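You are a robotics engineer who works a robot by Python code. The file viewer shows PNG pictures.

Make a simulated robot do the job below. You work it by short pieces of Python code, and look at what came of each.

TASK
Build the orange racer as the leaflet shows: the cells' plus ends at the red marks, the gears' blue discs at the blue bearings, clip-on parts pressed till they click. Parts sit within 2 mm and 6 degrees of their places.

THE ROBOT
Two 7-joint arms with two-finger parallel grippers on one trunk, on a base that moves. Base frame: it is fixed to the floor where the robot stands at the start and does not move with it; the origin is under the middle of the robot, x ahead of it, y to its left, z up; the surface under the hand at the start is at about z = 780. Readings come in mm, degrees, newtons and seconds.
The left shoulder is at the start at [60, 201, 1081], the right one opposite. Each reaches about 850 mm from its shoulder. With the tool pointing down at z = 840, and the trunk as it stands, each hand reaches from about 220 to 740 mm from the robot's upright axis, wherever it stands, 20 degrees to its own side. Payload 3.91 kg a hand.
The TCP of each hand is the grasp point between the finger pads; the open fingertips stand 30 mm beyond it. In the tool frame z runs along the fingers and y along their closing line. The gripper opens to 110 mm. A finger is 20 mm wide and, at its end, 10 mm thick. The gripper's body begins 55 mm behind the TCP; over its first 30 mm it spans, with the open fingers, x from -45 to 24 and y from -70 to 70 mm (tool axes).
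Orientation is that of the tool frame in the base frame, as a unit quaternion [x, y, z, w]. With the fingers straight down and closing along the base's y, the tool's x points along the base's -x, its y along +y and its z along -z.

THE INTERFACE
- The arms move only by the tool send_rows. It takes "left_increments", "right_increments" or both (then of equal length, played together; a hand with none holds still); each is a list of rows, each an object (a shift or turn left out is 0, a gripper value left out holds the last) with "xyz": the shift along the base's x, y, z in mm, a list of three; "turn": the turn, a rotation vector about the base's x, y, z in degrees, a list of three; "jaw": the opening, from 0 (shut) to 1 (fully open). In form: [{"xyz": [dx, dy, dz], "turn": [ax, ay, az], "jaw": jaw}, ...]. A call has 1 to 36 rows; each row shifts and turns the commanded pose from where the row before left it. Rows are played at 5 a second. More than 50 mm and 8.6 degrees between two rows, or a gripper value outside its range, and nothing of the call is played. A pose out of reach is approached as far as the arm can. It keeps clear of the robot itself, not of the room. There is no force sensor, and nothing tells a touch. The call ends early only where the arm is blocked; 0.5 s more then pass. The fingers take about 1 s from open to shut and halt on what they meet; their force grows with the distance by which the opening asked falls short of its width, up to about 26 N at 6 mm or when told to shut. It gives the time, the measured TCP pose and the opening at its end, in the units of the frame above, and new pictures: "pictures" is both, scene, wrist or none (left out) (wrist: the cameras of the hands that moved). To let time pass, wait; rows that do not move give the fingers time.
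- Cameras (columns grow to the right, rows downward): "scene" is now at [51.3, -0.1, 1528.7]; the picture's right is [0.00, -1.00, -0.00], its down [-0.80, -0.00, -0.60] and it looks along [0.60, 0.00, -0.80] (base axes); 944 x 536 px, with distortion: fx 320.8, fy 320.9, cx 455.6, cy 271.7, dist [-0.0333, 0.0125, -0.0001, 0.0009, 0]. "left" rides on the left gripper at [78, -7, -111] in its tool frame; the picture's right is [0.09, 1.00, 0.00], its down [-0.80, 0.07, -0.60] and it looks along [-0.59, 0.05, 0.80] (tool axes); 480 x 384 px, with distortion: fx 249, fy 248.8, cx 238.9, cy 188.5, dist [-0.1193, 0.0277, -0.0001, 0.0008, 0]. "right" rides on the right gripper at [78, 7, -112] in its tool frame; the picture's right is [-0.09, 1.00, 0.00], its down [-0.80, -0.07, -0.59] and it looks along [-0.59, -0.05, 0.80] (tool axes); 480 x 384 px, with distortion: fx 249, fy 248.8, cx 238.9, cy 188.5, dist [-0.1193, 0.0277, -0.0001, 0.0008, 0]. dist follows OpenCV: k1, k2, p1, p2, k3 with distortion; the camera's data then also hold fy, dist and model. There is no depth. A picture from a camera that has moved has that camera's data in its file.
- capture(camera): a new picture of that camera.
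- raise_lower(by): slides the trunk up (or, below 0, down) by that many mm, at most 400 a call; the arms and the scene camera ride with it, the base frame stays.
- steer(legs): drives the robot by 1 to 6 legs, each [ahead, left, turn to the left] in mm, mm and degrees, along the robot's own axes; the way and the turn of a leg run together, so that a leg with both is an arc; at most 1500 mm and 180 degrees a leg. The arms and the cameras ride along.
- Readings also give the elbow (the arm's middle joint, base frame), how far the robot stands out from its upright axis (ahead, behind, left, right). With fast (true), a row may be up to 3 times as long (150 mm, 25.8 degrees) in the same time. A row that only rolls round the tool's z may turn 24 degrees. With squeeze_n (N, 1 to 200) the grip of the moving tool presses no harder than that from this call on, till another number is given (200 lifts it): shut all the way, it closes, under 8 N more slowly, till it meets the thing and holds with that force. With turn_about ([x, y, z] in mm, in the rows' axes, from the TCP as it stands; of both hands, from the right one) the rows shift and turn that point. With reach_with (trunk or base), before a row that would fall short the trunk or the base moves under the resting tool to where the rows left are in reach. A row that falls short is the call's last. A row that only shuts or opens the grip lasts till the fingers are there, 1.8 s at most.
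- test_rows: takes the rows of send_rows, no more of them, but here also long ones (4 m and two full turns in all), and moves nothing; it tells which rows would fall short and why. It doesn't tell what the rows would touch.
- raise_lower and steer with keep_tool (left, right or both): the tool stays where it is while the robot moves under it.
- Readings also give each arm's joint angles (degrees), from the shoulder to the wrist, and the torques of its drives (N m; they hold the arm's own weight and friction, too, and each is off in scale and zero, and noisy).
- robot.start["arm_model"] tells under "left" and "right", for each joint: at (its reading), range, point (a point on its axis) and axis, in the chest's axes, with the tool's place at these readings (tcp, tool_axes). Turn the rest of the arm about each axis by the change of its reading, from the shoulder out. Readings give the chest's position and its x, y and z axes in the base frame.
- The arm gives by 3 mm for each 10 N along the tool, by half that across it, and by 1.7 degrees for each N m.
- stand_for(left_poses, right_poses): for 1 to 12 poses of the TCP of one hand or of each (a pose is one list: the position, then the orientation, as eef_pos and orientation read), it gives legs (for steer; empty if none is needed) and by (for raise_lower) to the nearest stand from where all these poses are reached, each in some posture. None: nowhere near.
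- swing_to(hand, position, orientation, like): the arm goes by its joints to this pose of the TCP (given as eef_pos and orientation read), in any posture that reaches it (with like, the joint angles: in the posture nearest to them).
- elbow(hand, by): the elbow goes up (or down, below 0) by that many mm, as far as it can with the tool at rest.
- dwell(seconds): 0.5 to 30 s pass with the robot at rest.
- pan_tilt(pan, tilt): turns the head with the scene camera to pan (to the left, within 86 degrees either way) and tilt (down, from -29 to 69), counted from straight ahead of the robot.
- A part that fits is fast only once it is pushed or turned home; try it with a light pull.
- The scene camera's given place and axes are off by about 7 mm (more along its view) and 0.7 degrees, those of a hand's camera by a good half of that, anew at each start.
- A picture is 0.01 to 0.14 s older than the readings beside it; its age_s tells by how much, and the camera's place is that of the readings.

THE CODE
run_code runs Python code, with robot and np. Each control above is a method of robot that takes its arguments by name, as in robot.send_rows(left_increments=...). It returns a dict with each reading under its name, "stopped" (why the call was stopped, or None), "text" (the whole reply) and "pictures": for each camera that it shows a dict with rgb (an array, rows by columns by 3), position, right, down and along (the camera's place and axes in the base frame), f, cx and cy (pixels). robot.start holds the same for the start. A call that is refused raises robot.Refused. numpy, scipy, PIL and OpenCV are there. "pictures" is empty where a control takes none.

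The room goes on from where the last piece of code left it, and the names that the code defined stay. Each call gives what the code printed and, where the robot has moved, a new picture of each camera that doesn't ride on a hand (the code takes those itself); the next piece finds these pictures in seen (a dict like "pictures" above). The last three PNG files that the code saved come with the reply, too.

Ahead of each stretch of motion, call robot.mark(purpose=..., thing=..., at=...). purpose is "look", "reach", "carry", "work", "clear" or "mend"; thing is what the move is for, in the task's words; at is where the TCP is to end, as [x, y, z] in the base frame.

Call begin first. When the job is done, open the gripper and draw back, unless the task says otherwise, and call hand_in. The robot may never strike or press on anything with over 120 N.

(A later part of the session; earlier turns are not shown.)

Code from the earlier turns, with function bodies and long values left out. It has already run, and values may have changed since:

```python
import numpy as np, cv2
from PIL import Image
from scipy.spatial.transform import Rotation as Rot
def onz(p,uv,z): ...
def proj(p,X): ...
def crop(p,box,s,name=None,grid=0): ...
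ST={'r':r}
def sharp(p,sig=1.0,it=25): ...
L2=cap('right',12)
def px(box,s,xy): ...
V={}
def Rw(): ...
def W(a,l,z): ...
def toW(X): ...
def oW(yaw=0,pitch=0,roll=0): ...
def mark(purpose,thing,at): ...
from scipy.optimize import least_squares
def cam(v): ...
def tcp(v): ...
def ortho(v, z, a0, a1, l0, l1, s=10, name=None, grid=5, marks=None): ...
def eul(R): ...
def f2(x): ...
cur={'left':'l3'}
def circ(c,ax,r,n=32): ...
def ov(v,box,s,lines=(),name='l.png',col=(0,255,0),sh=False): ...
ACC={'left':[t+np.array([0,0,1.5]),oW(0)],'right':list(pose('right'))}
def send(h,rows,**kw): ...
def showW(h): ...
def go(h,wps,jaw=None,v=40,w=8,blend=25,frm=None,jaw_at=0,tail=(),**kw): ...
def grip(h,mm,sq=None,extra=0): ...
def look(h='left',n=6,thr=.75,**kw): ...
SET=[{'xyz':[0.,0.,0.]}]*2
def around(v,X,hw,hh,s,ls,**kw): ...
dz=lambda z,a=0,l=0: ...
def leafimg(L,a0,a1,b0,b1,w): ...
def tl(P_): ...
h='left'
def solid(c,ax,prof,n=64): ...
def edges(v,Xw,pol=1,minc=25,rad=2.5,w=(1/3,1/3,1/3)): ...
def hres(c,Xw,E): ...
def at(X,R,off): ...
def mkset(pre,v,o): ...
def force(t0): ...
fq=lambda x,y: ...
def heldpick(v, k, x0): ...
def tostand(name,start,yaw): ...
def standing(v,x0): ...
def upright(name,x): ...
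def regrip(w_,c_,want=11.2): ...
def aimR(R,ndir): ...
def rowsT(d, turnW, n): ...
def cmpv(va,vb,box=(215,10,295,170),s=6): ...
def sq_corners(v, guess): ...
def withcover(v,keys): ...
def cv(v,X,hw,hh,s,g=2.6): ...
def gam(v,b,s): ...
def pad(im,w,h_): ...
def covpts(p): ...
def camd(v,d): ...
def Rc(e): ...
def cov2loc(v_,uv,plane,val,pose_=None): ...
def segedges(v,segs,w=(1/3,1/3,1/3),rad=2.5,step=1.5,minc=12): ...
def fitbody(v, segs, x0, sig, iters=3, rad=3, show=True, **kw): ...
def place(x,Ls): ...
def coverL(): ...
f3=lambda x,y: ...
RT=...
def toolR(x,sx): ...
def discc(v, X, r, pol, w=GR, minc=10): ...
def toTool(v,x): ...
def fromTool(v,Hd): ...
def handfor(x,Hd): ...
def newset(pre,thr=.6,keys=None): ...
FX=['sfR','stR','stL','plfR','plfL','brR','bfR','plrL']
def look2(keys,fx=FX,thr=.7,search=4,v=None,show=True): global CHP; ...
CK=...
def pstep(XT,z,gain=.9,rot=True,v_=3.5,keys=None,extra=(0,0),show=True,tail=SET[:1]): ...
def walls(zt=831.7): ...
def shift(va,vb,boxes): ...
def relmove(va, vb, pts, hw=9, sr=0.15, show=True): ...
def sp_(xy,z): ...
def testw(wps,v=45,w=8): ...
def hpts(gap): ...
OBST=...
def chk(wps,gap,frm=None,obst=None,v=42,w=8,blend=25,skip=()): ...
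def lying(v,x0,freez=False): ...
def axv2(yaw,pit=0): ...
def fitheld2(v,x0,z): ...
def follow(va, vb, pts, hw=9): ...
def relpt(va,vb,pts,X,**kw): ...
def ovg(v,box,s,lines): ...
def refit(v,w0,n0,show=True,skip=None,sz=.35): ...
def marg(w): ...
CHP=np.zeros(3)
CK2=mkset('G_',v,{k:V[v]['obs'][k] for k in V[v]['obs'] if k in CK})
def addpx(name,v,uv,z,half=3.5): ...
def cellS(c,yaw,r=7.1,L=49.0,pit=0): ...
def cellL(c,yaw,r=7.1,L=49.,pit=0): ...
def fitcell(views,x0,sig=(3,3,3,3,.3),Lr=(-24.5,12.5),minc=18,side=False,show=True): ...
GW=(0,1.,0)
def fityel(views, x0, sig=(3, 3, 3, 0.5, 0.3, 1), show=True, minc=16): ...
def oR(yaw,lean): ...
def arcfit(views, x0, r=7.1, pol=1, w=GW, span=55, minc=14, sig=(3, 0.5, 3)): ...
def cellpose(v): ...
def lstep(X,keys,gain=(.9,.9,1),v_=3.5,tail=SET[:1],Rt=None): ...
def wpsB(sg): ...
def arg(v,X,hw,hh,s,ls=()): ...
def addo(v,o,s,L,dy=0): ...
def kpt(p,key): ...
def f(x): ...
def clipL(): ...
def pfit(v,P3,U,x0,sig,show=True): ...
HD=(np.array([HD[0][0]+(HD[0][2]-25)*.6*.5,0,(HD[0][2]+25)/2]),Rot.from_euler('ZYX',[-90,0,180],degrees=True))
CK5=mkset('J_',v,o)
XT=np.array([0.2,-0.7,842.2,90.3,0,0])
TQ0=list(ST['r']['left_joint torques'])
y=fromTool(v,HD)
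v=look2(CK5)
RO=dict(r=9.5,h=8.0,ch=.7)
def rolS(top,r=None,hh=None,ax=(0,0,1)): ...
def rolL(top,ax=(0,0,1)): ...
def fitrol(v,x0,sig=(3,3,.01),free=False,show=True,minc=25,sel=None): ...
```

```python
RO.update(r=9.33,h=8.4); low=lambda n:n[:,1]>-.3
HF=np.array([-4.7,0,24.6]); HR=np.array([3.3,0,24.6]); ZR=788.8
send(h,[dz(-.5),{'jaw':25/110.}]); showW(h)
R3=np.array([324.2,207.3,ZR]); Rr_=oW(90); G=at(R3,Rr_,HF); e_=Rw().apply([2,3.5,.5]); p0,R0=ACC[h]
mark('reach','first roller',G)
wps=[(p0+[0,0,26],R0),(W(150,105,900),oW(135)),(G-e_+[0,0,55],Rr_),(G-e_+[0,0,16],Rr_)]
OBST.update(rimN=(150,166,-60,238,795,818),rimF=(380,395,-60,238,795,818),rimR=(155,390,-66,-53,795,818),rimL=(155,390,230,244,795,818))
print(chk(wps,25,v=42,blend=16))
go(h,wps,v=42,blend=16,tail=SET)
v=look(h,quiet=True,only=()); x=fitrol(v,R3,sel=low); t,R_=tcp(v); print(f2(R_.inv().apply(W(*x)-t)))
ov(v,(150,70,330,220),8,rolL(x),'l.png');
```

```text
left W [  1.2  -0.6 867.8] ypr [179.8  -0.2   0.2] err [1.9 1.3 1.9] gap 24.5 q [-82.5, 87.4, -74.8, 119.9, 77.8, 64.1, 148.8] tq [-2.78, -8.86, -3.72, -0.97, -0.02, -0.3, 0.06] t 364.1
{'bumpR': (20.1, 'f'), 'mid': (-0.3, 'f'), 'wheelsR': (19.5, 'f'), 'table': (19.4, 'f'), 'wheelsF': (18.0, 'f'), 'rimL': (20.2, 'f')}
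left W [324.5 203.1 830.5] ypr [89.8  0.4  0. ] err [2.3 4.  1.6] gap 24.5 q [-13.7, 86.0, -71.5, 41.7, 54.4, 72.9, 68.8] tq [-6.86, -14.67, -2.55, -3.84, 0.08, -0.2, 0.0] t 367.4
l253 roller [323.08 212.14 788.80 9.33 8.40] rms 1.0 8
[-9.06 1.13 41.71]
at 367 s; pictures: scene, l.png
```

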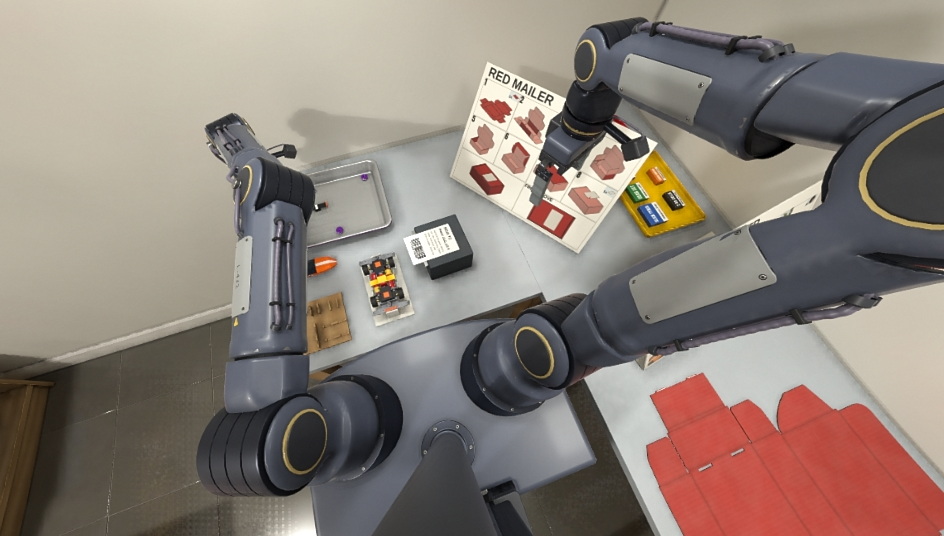

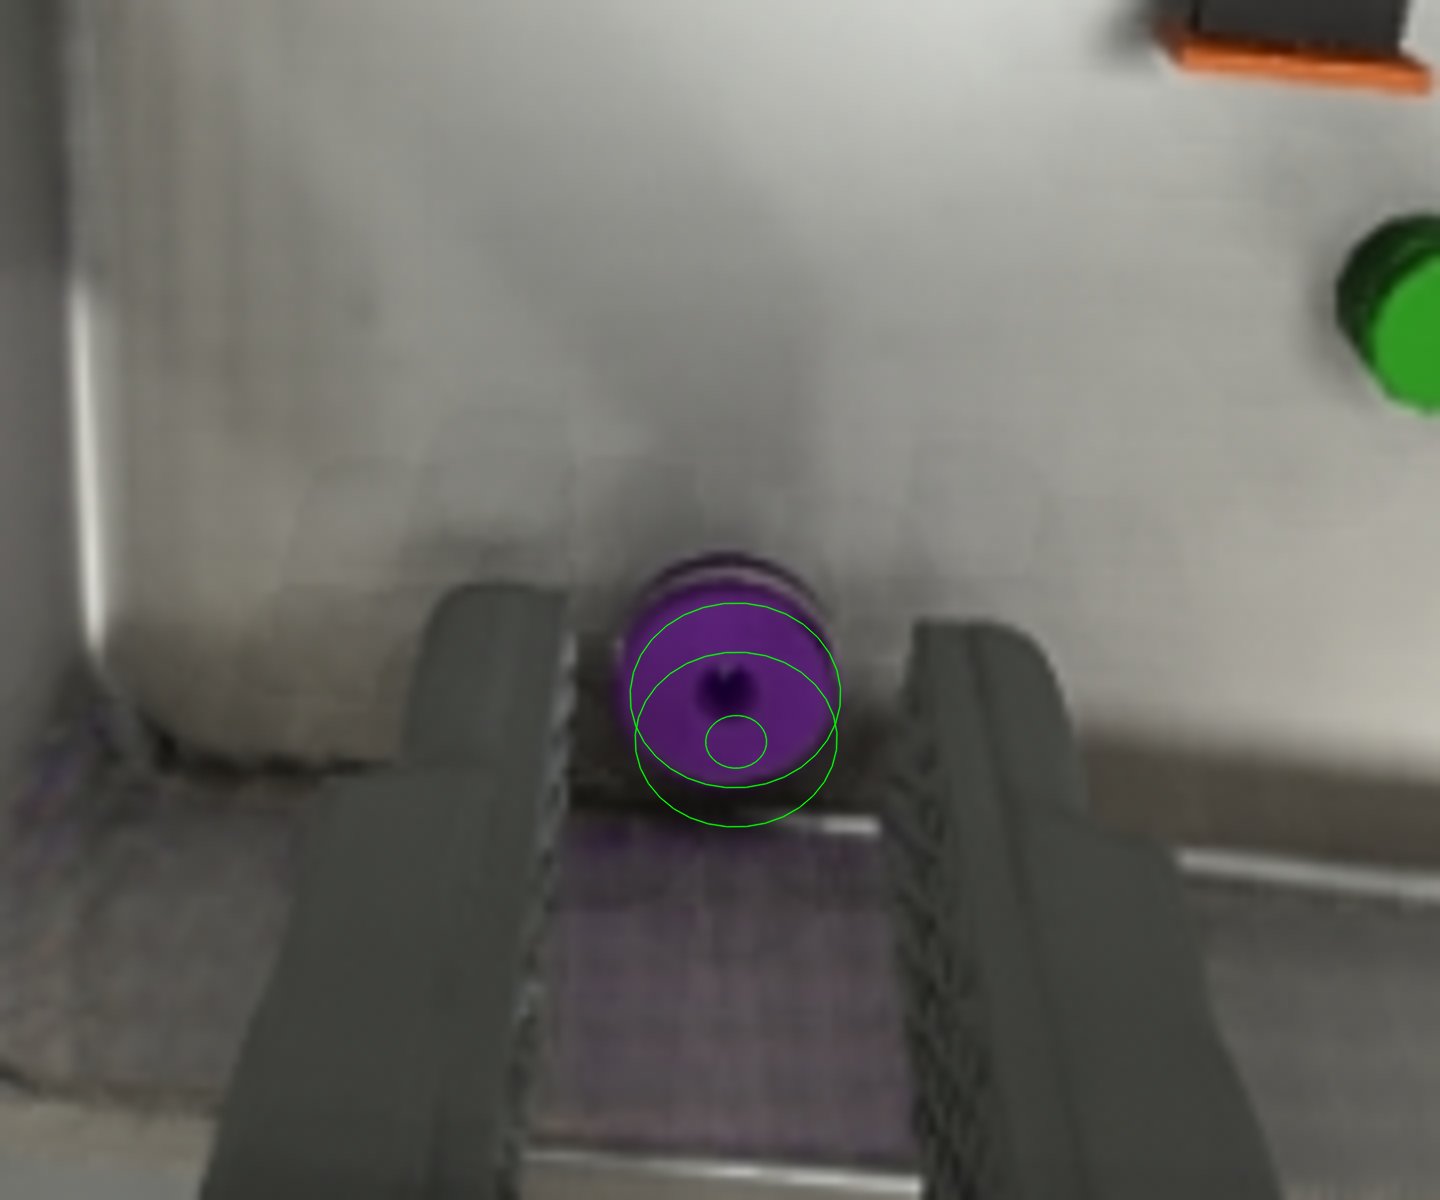

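```python
PW=(.4,-1,.6)
def fitrol(v,x0,sig=(3,3,.01),free=False,show=True,minc=14,sel=None,hb=None):
    x0=np.r_[x0,RO['r'],hb or RO['hb']];x=x0.copy(); sig=np.r_[sig,(1,2) if free else (1e-3,1e-3)]
    S=lambda x:solid(x[:3],(0,0,1),[(0,x[3]-.6),(-.6,x[3]),(-x[4],x[3])],48)
    for it in range(4):
        E=edges(v,S(x),pol=-1,minc=minc,rad=5 if it==0 else 2.5,w=PW)
        if sel is not None: k=sel(E[1]); E=(E[0][k],E[1][k])
        s=least_squares(lambda x:np.r_[hres(cam(v),S(x),E),(x-x0)/sig*.3],x,loss='soft_l1',f_scale=.3);x=s.x
    if show: print(v,'roller',f2(x),'rms',round(float(np.sqrt(np.mean(s.fun**2))),2),len(E[0]))
    return x[:3]
RO['hb']=2.5
for k,X in [('l253',R3),('l243',R3),('l244',R3),('l208',(201,78,ZR)),('l209',(203,78,ZR)),('l209',(356,-23,ZR)),('l175',(202,78,ZR))]: fitrol(k,X,free=True)
x=fitrol(v,R3); t,R_=tcp(v); print(f2(R_.inv().apply(W(*x)-t)))
ov(v,(200,120,280,185),16,rolL(x),'l.png');
```

```text
l253 roller [324.35 207.69 788.80 9.09 1.83] rms 0.07 55
l243 roller [324.15 206.68 788.80 9.18 1.60] rms 0.07 61
l244 roller [324.68 207.06 788.80 9.23 1.75] rms 0.05 64
l208 roller [201.58 77.94 788.80 9.03 1.70] rms 0.05 52
l209 roller [203.11 78.09 788.80 9.03 2.00] rms 0.09 56
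l209 roller [356.20 -23.18 788.80 9.05 2.22] rms 0.07 56
l175 roller [202.23 78.38 788.80 9.06 1.65] rms 0.07 53
l253 roller [324.34 207.93 788.80 9.33 2.50] rms 0.37 56
[-4.86 -0.14 41.70]
at 367 s; pictures: l.png
```

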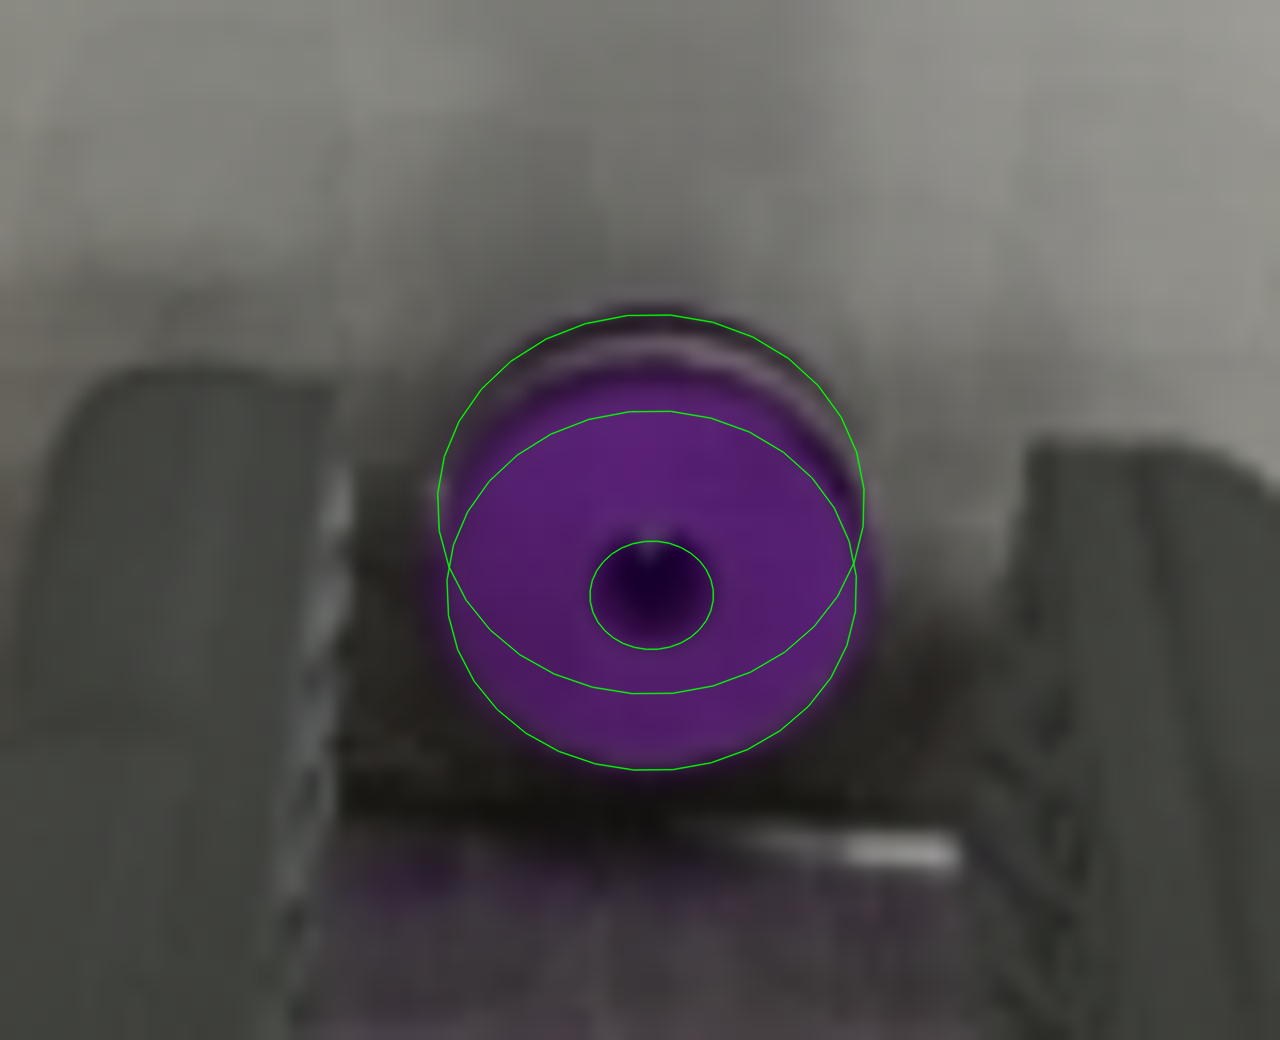

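```python
RO.update(rp=9.1,hb=1.8)
def fitrol(v,x0,sig=(3,3,.01),show=True,minc=14,sel=None):
    x0=np.array(x0,float);x=x0.copy(); r=RO['rp']
    S=lambda x:solid(x[:3],(0,0,1),[(0,r-.6),(-.6,r),(-RO['hb'],r)],48)
    for it in range(4):
        E=edges(v,S(x),pol=-1,minc=minc,rad=5 if it==0 else 2.5,w=PW)
        if sel is not None: k=sel(E[1]); E=(E[0][k],E[1][k])
        s=least_squares(lambda x:np.r_[hres(cam(v),S(x),E),(x-x0)/sig*.3],x,loss='soft_l1',f_scale=.3);x=s.x
    t,R_=tcp(v); w=R_.inv().apply(W(*x)-t)
    if show: print(v,'roller',f2(x),'in tool',f2(w),'rms',round(float(np.sqrt(np.mean(s.fun**2))),2),len(E[0]))
    return x,w
def descend(w,HT,ks=(.3,.3,.25,.15)):
    t,R_=tcp(cur[h]); d=R_.apply(w-HT); n1=(len(ks)+1)//2
    send(h,[{'xyz':[float(d[0]*(i<n1)/n1),float(d[1]*(i<n1)/n1),float(d[2]*k_)]} for i,k_ in enumerate(ks)]+SET[:1])
    return look(h,quiet=True,only=())
x,w=fitrol(v,R3); v=descend(w,HF); x,w=fitrol(v,x); fitrol(v,x,sig=(3,3,3)); print(V[v]['err'])
ov(v,(200,130,280,195),14,rolL(x),'l.png');
```

```text
l253 roller [324.35 207.68 788.80] in tool [-4.61 -0.14 41.70] rms 0.07 55
l254 roller [324.84 206.90 788.80] in tool [-4.45 -0.13 24.50] rms 0.09 59
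l254 roller [324.83 207.03 788.58] in tool [-4.58 -0.12 24.72] rms 0.08 59
[ 2.6  3.4  1.5  0.   0.3 -0. ]
at 369 s; pictures: scene, l.png
```

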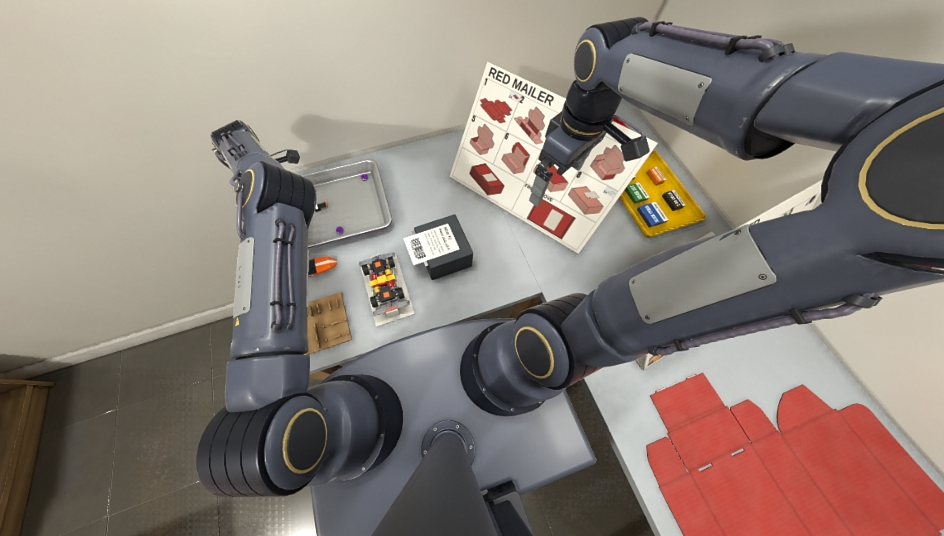

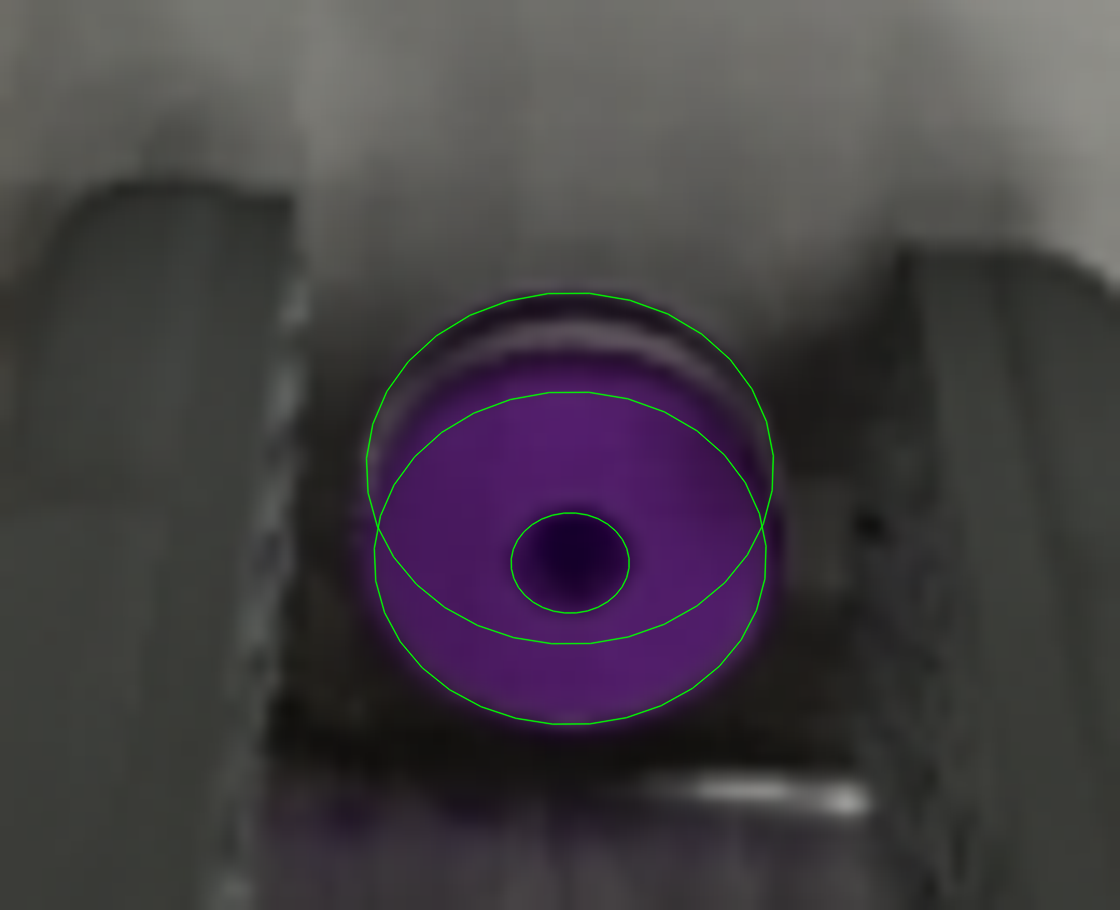

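```python
def takerol(x):
    grip(h,0); v=look(h,quiet=True,only=()); x,w=fitrol(v,x,sel=lambda n:np.abs(n[:,0])<.8)
    t,R_=tcp(v); return (w*[1,0,1]+[0,w[1]*.5,0],R_.inv()*Rw()*Rot.from_euler('z',eul(R_)[0],degrees=True))
HD=takerol(x); print(HD[0],f2(HD[1].as_euler('ZYX',degrees=True)))
def topost(P,name,via):
    global XT,CHP
    XT=np.array([P[0],P[1],831.5,0,0,0]); pT,RT_=handfor(XT,HD); p0,R0=ACC[h]; e_=Rw().apply([1.8,2,1])
    wps=[(p0+[0,0,55],R0)]+via+[(pT-e_+[0,0,44],RT_),(pT-e_+[0,0,27],RT_)]
    print(chk(wps,19,v=42,blend=20)); mark('carry',name,pT)
    go(h,wps,v=42,w=7.8,blend=20,tail=SET)
topost((-65.7,40),'roller onto the front left post',[(W(170,120,895),oW(50))])
v=look2(CK+CK2[5:9],search=5); y=fromTool(v,HD); print(f2(y),list(V[v]['obs']))
def postL(P): return [circ((*P,823),(0,0,1),4.3),circ((*P,830.5),(0,0,1),1.3)]
ov(v,(120,70,300,200),8,rolL(y[:3])+[(L,(255,0,0)) for L in postL(XT[:2])],'l.png');
```

```text
left W [324.8 202.3 813.2] ypr [89.9  0.3  0.1] err [2.6 3.3 1.4] gap 17.7 q [-12.9, 87.4, -70.8, 41.1, 54.5, 71.5, 69.1] tq [-6.57, -14.59, -2.36, -4.34, 0.01, -0.1, 0.03] t 369.4
l255 roller [324.72 206.92 788.80] in tool [-4.53 -0.01 24.41] rms 0.11 37
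[-4.5 -0.  24.4] [-180.00 -0.11 179.65]
{'table': (9.3, 'f'), 'rimL': (20.0, 'f2'), 'mid': (9.9, 'f'), 'wheelsF': (12.1, 'f'), 'bumpF': (19.3, 'f')}
left W [-69.6  39.  883. ] ypr [-0.1  0.7  0.2] err [2.4 1.1 1.1] gap 17.7 q [-75.3, 52.7, -52.8, 135.8, 51.4, 28.3, -17.2] tq [-2.21, -6.93, -1.79, -1.85, -0.08, -0.03, 0.08] t 372.9
l256 n 12 3 bad [] d [0.78 0.24 -0.87 -0.05 0.07 -0.08] chassis [-0.28 -0.61 -0.20] err [3.10 1.61 0.23] sdz 0.37
[-64.24 40.11 857.74 0.07 -0.07 0.32] ['hfRo', 'hfRi', 'hfLi', 'hfLo', 'oR0', 'oR1', 'oL0', 'oL1', 'G_0', 'G_1', 'G_2', 'G_3', 'stR', 'plfL', 'bfR']
at 373 s; pictures: scene, l.png
```

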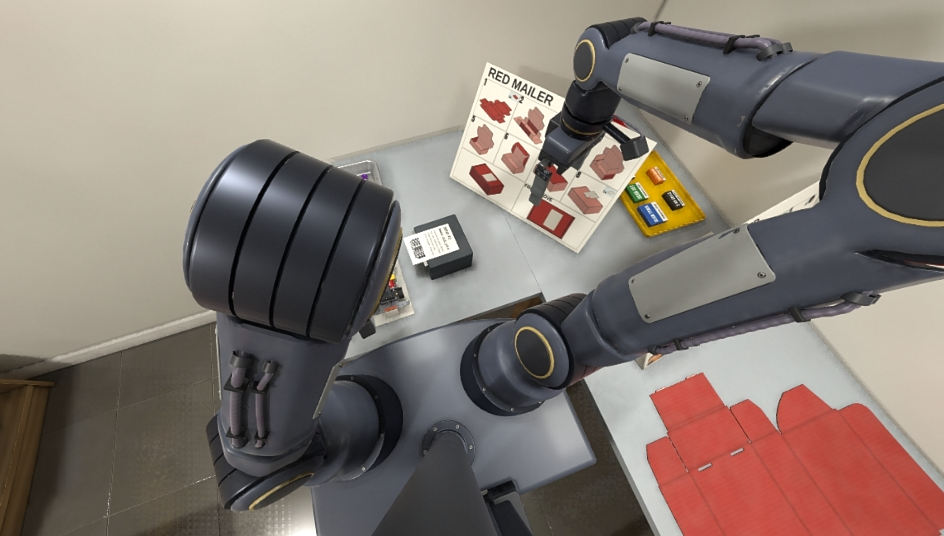

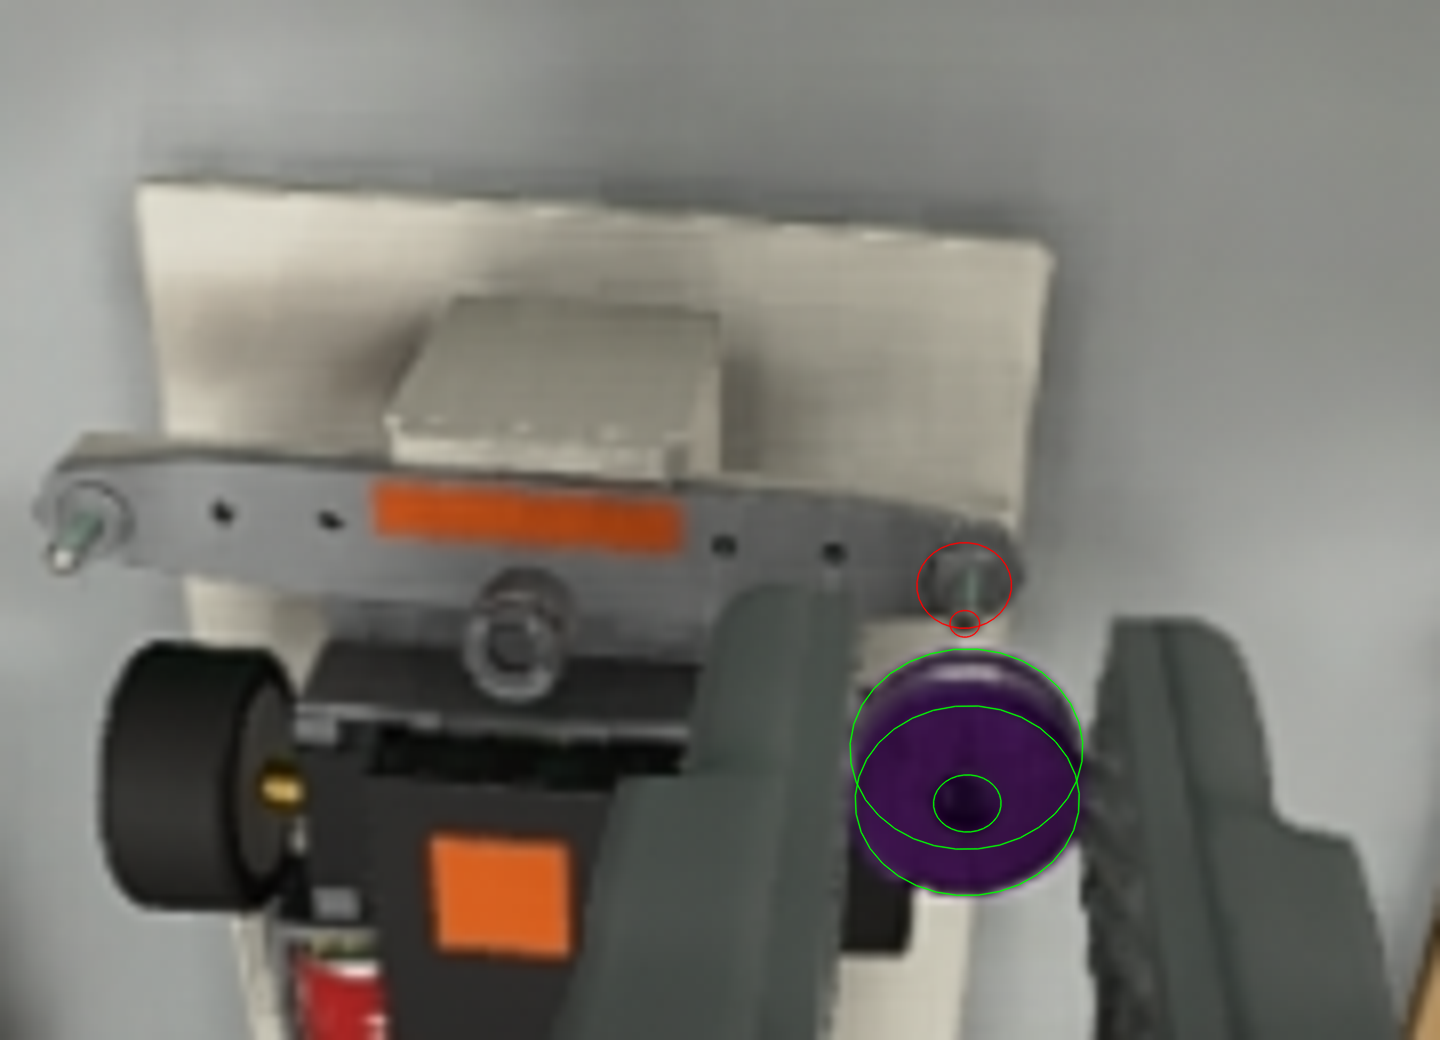

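```python
x=fromTool('l256',HD); print(f2(x))
im=around('l256',(-65,40,840),60,48,8,[(L,(255,0,0)) for L in postL((-65.7,40))]+rolL(x[:3]))
Image.fromarray(im).save('a.png')
Image.fromarray(V['l256']['rgb']).resize((960,768)).save('b.png')
Image.fromarray(np.array(leafimg(sharp(L2,1.0,20),0,1,0,1,1400))).save('c.png')
```

```text
[-64.24 40.11 857.74 0.07 -0.07 0.32]
at 373 s; pictures: a.png, b.png, c.png
```

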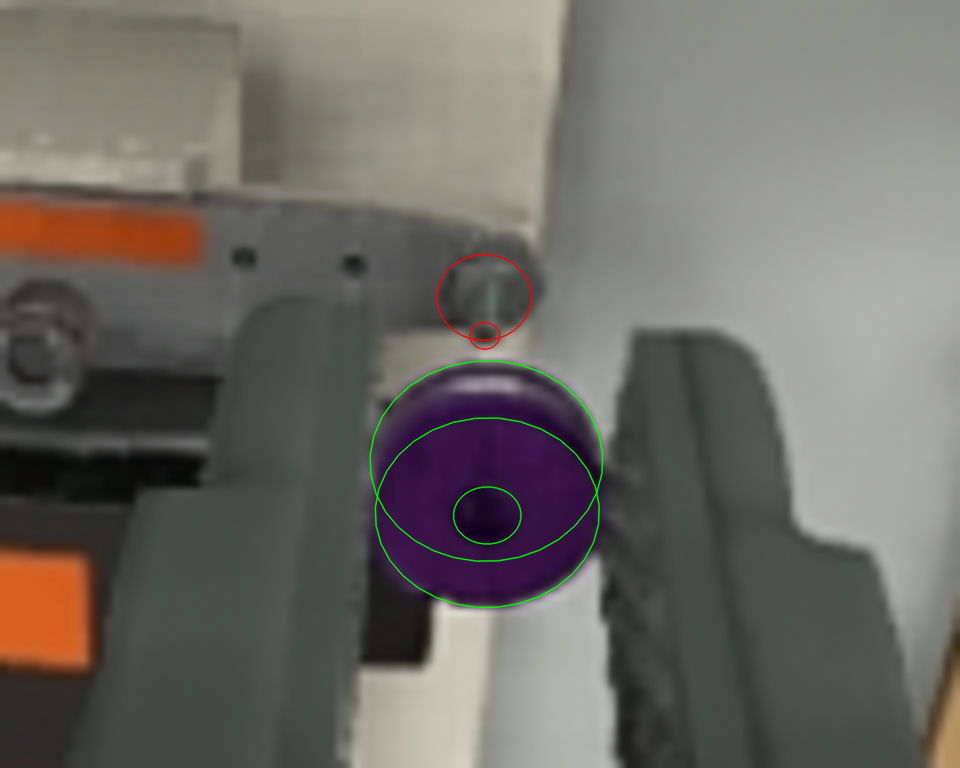

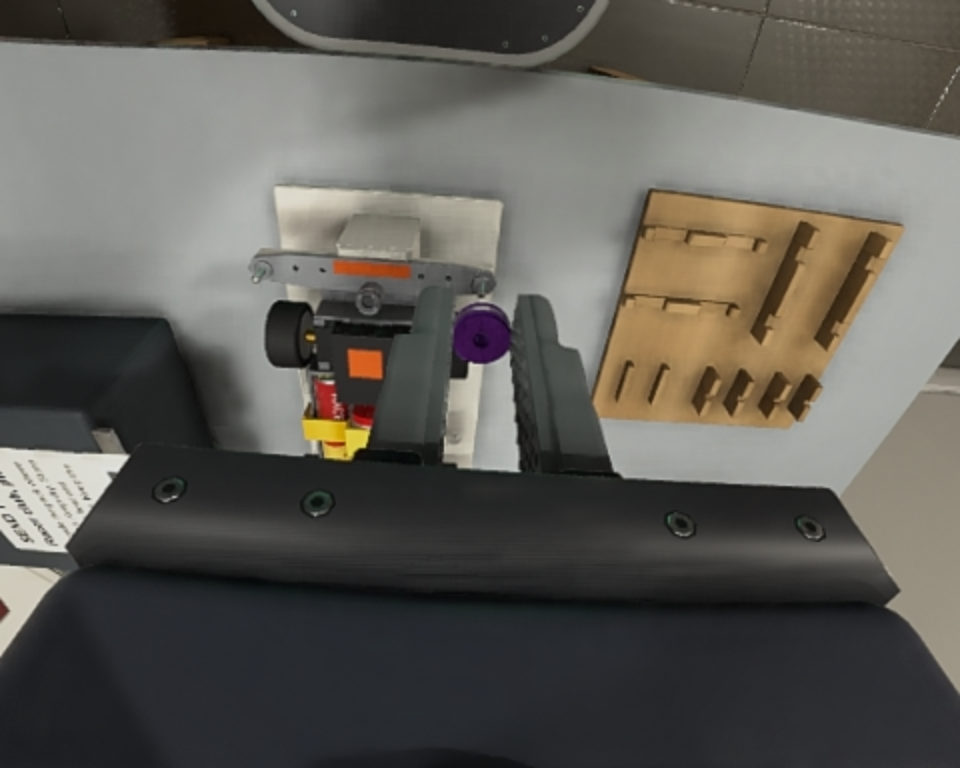

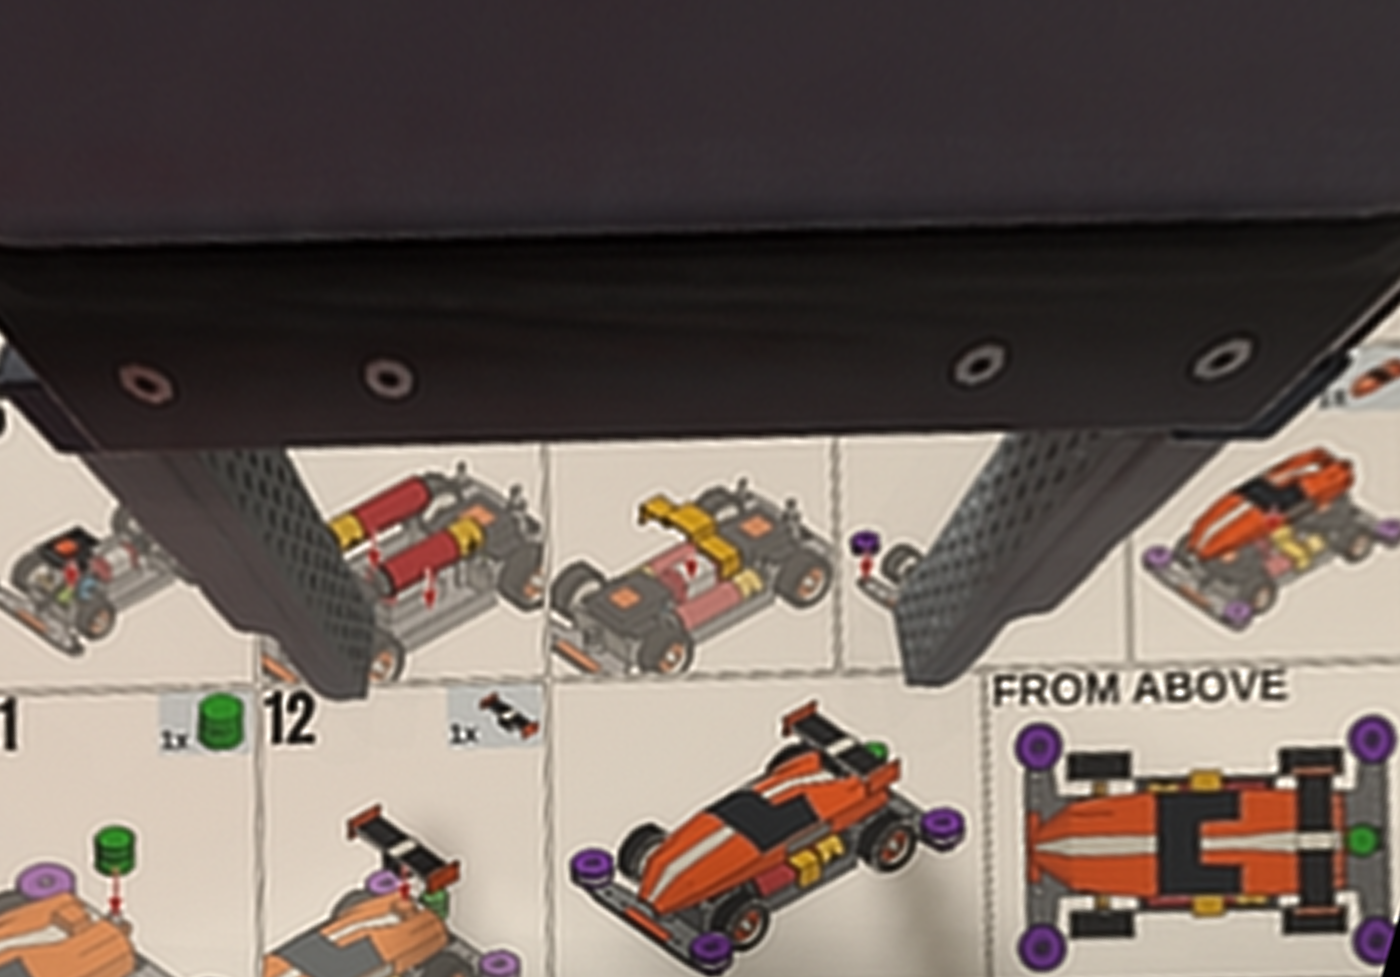

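```python
XT=np.array([-65.9,40.3,831.5,0,0,0])
CK6=mkset('K_','l256',V['l256']['obs'] and {k:u for k,u in V['l256']['obs'].items() if k not in FX}); print(CK6)
y=pstep(XT,841.5,keys=CK+CK2[5:9],v_=4.5)
v=cur[h]
im=around(v,(-65,40,835),60,48,8,[(L,(255,0,0)) for L in postL((-65.9,40.3))]+rolL(y[:3]))
Image.fromarray(im).save('a.png')
```

```text
['K_hfRo', 'K_hfRi', 'K_hfLi', 'K_hfLo', 'K_oR0', 'K_oR1', 'K_oL0', 'K_oL1', 'K_G_0', 'K_G_1', 'K_G_2', 'K_G_3']
l257 n 11 3 bad [] d [1.25 -0.73 -0.01 -0.10 0.09 -0.04] chassis [-0.16 -0.60 -0.40] err [2.40 2.90 0.42] sdz 0.33
cmd [-1.50 0.17 -16.24] got [-2.43 1.35 -16.04] now [-66.67 41.46 841.70 0.42 -0.07 0.26] gap 17.7 tq [-2.23, -6.68, -1.16, -1.67, 0.0, -0.16, -0.01]
at 374 s; pictures: scene, a.png
```

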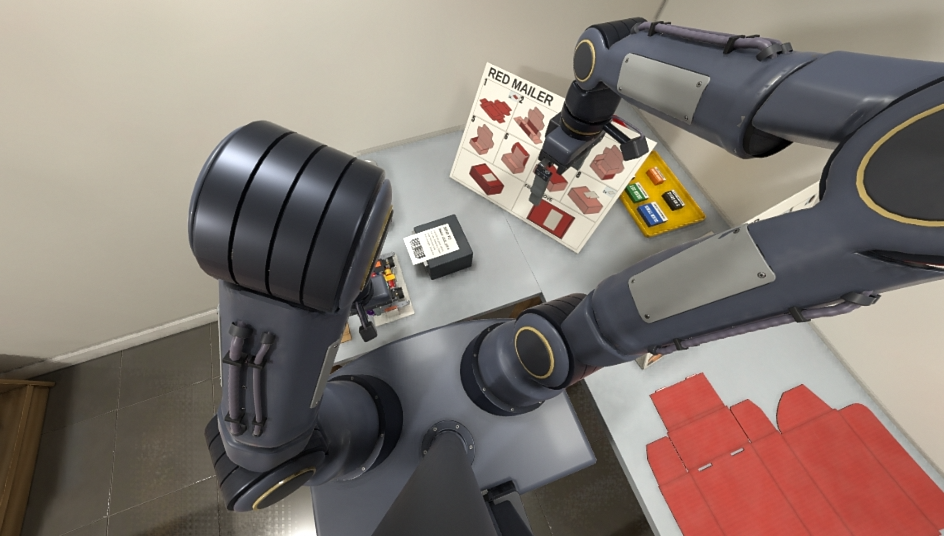

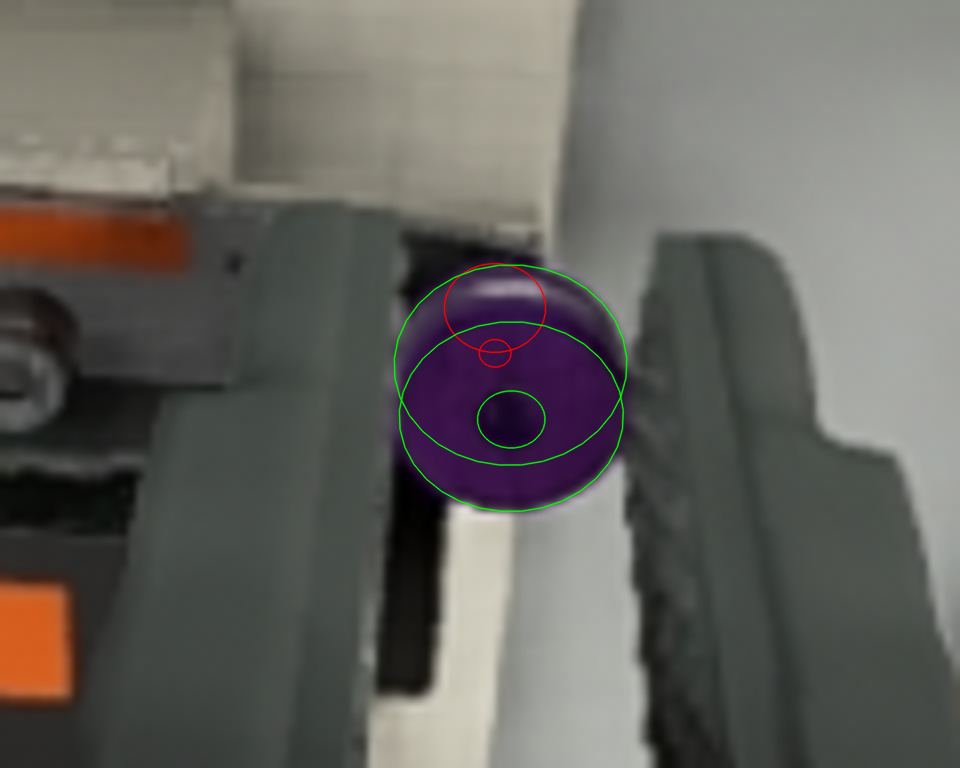

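```python
KF=CK+CK2[5:9]
y=pstep(XT,838.5,keys=KF,gain=1.0,rot=False)
TQ0=list(ST['r']['left_joint torques'])
```

```text
l258 n 10 3 bad ['oL1'] d [0.11 -0.33 -0.91 -0.18 0.09 -0.01] chassis [0.06 -1.07 -0.77] err [1.93 2.16 0.42] sdz 0.34
cmd [0.77 -1.16 -3.20] got [-0.12 -1.83 -3.19] now [-66.79 39.62 838.50 0.70 -0.19 0.32] gap 17.7 tq [-2.69, -7.21, -1.44, -1.35, -0.07, -0.12, 0.05]
at 375 s; pictures: scene
```

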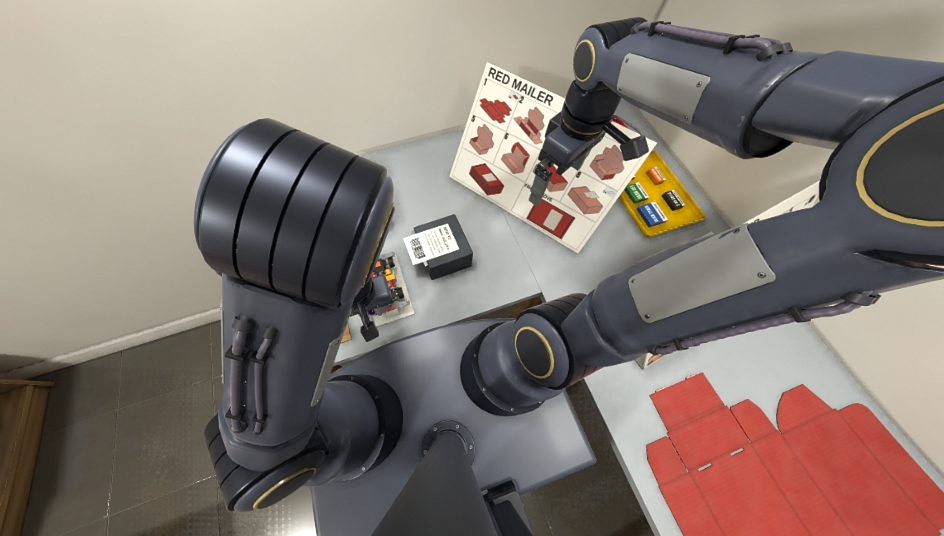

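```python
y=pstep(XT,835,keys=KF,gain=.9,rot=False); print(f2(force(TQ0)))
v=cur[h]
im=around(v,(-65,40,835),60,48,8,[(L,(255,0,0)) for L in postL((-65.9,40.3))]+rolL(y[:3]))
Image.fromarray(im).save('a.png')
```

```text
l259 n 10 3 bad ['oL1'] d [0.15 -0.61 -1.45 -0.00 0.18 -0.03] chassis [0.22 -0.77 -1.02] err [1.57 1.93 0.19] sdz 0.34
cmd [0.80 0.61 -3.50] got [0.05 -0.19 -3.74] now [-66.74 39.43 834.76 1.05 -0.06 0.35] gap 17.7 tq [-2.25, -6.77, -1.01, -1.34, 0.03, -0.14, -0.01]
[0.34 -0.58 -4.02]
at 375 s; pictures: scene, a.png
```

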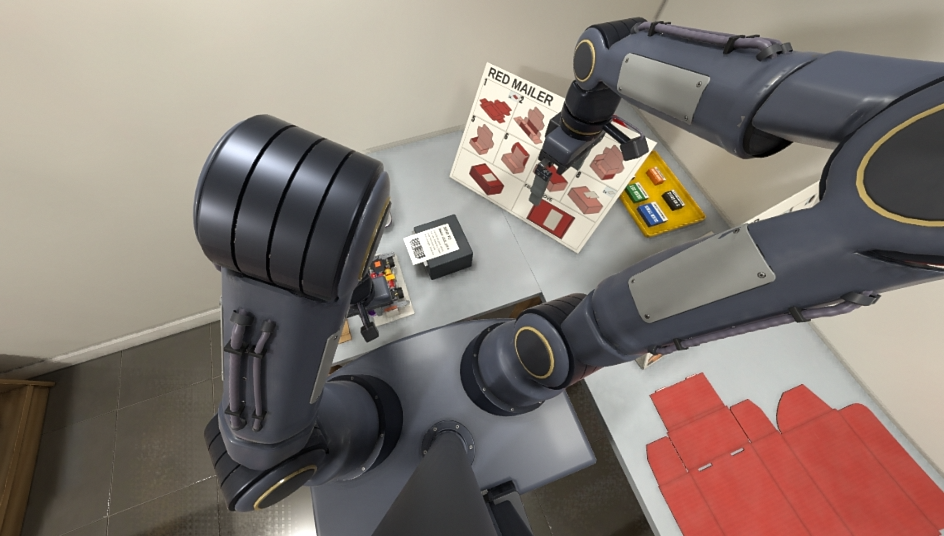

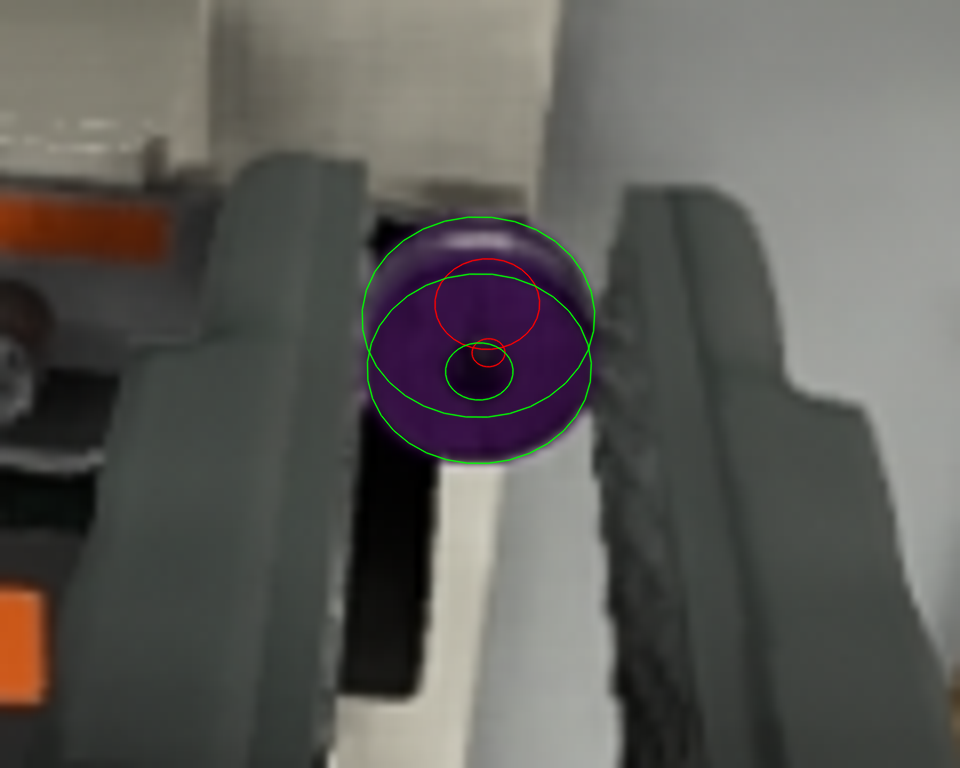

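```python
mark('work','first roller: press it onto the front left post',ACC[h][0]+[0,0,-6])
va=cur[h]
send(h,[dz(-2.2),dz(-1.6)]+SET[:1]); v=look2(KF); y=fromTool(v,HD); print(f2(y),V[v]['gap'],f2(force(TQ0)))
a=np.array(crop(V[va],(100,80,300,230),4)); b=np.array(crop(V[v],(100,80,300,230),4))
Image.fromarray(np.hstack([a,b])).save('a.png')
```

```text
l260 n 10 3 bad ['oL1'] d [0.03 -1.14 -0.94 -0.10 0.14 -0.09] chassis [0.42 -0.83 -0.57] err [1.58 1.80 0.90] sdz 0.33
[-66.63 39.84 831.67 0.65 -0.02 0.24] 17.7 [0.23 -1.12 -5.90]
at 376 s; pictures: scene, a.png
```

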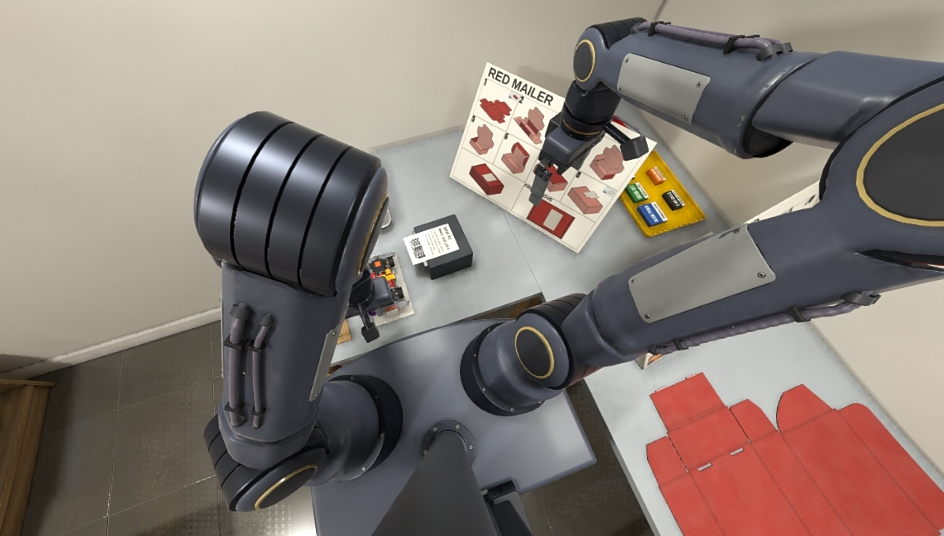

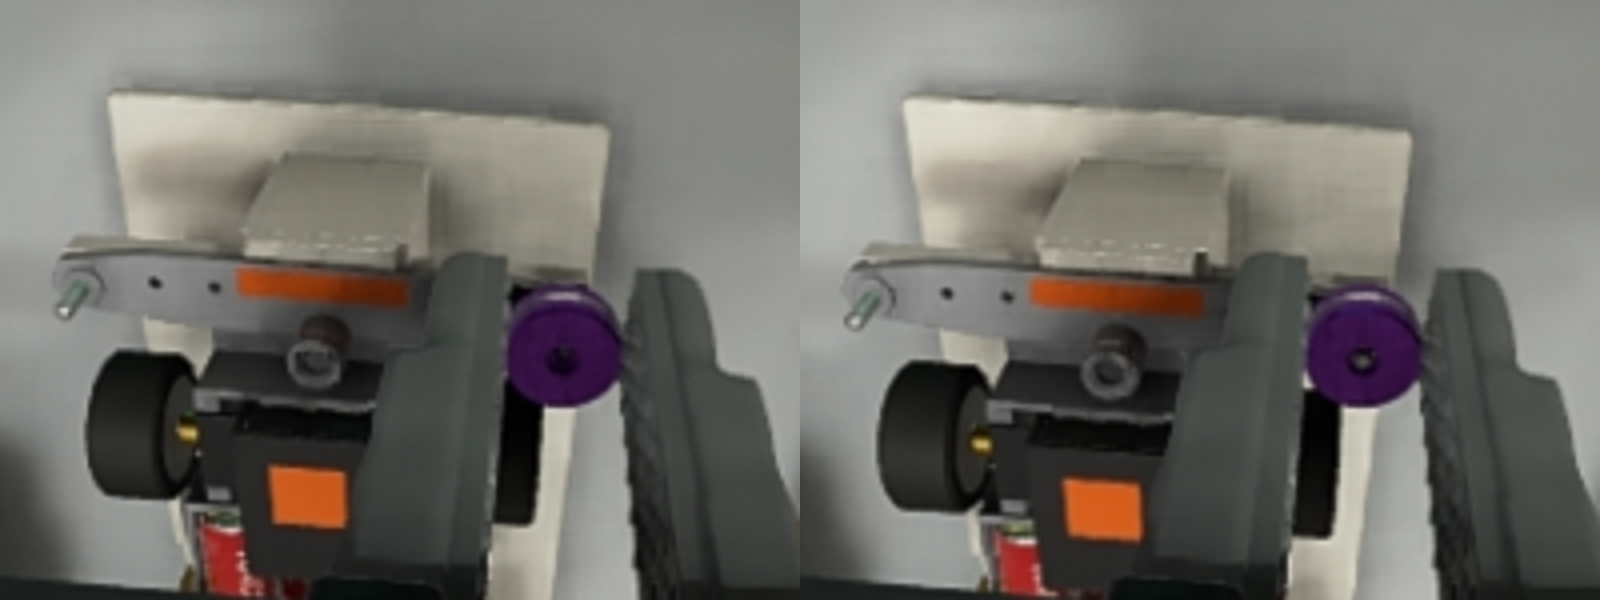

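```python
va=cur[h]
send(h,[dz(-2),dz(-1.6)]+SET[:1]); v=look2(KF); y=fromTool(v,HD); print(f2(y),V[v]['gap'],f2(force(TQ0)))
print(fitrol(v,y[:3],sel=lambda n:np.abs(n[:,0])<.8))
a=np.array(crop(V[va],(100,80,300,230),4)); b=np.array(crop(V[v],(100,80,300,230),4))
Image.fromarray(np.hstack([a,b])).save('a.png')
```

```text
l261 n 10 2 bad ['oL1'] d [0.31 -0.77 -1.52 -0.07 0.14 -0.16] chassis [0.30 -0.17 -0.39] err [1.60 2.30 3.72] sdz 0.36
[-66.26 39.82 830.91 0.40 -0.28 0.09] 17.7 [-0.23 1.19 -10.93]
l261 roller [-66.46 39.52 830.91] in tool [-4.33 -0.30 24.40] rms 0.15 38
(array([-66.5,  39.5, 830.9]), array([-4.3, -0.3, 24.4]))
at 377 s; pictures: scene, a.png
```

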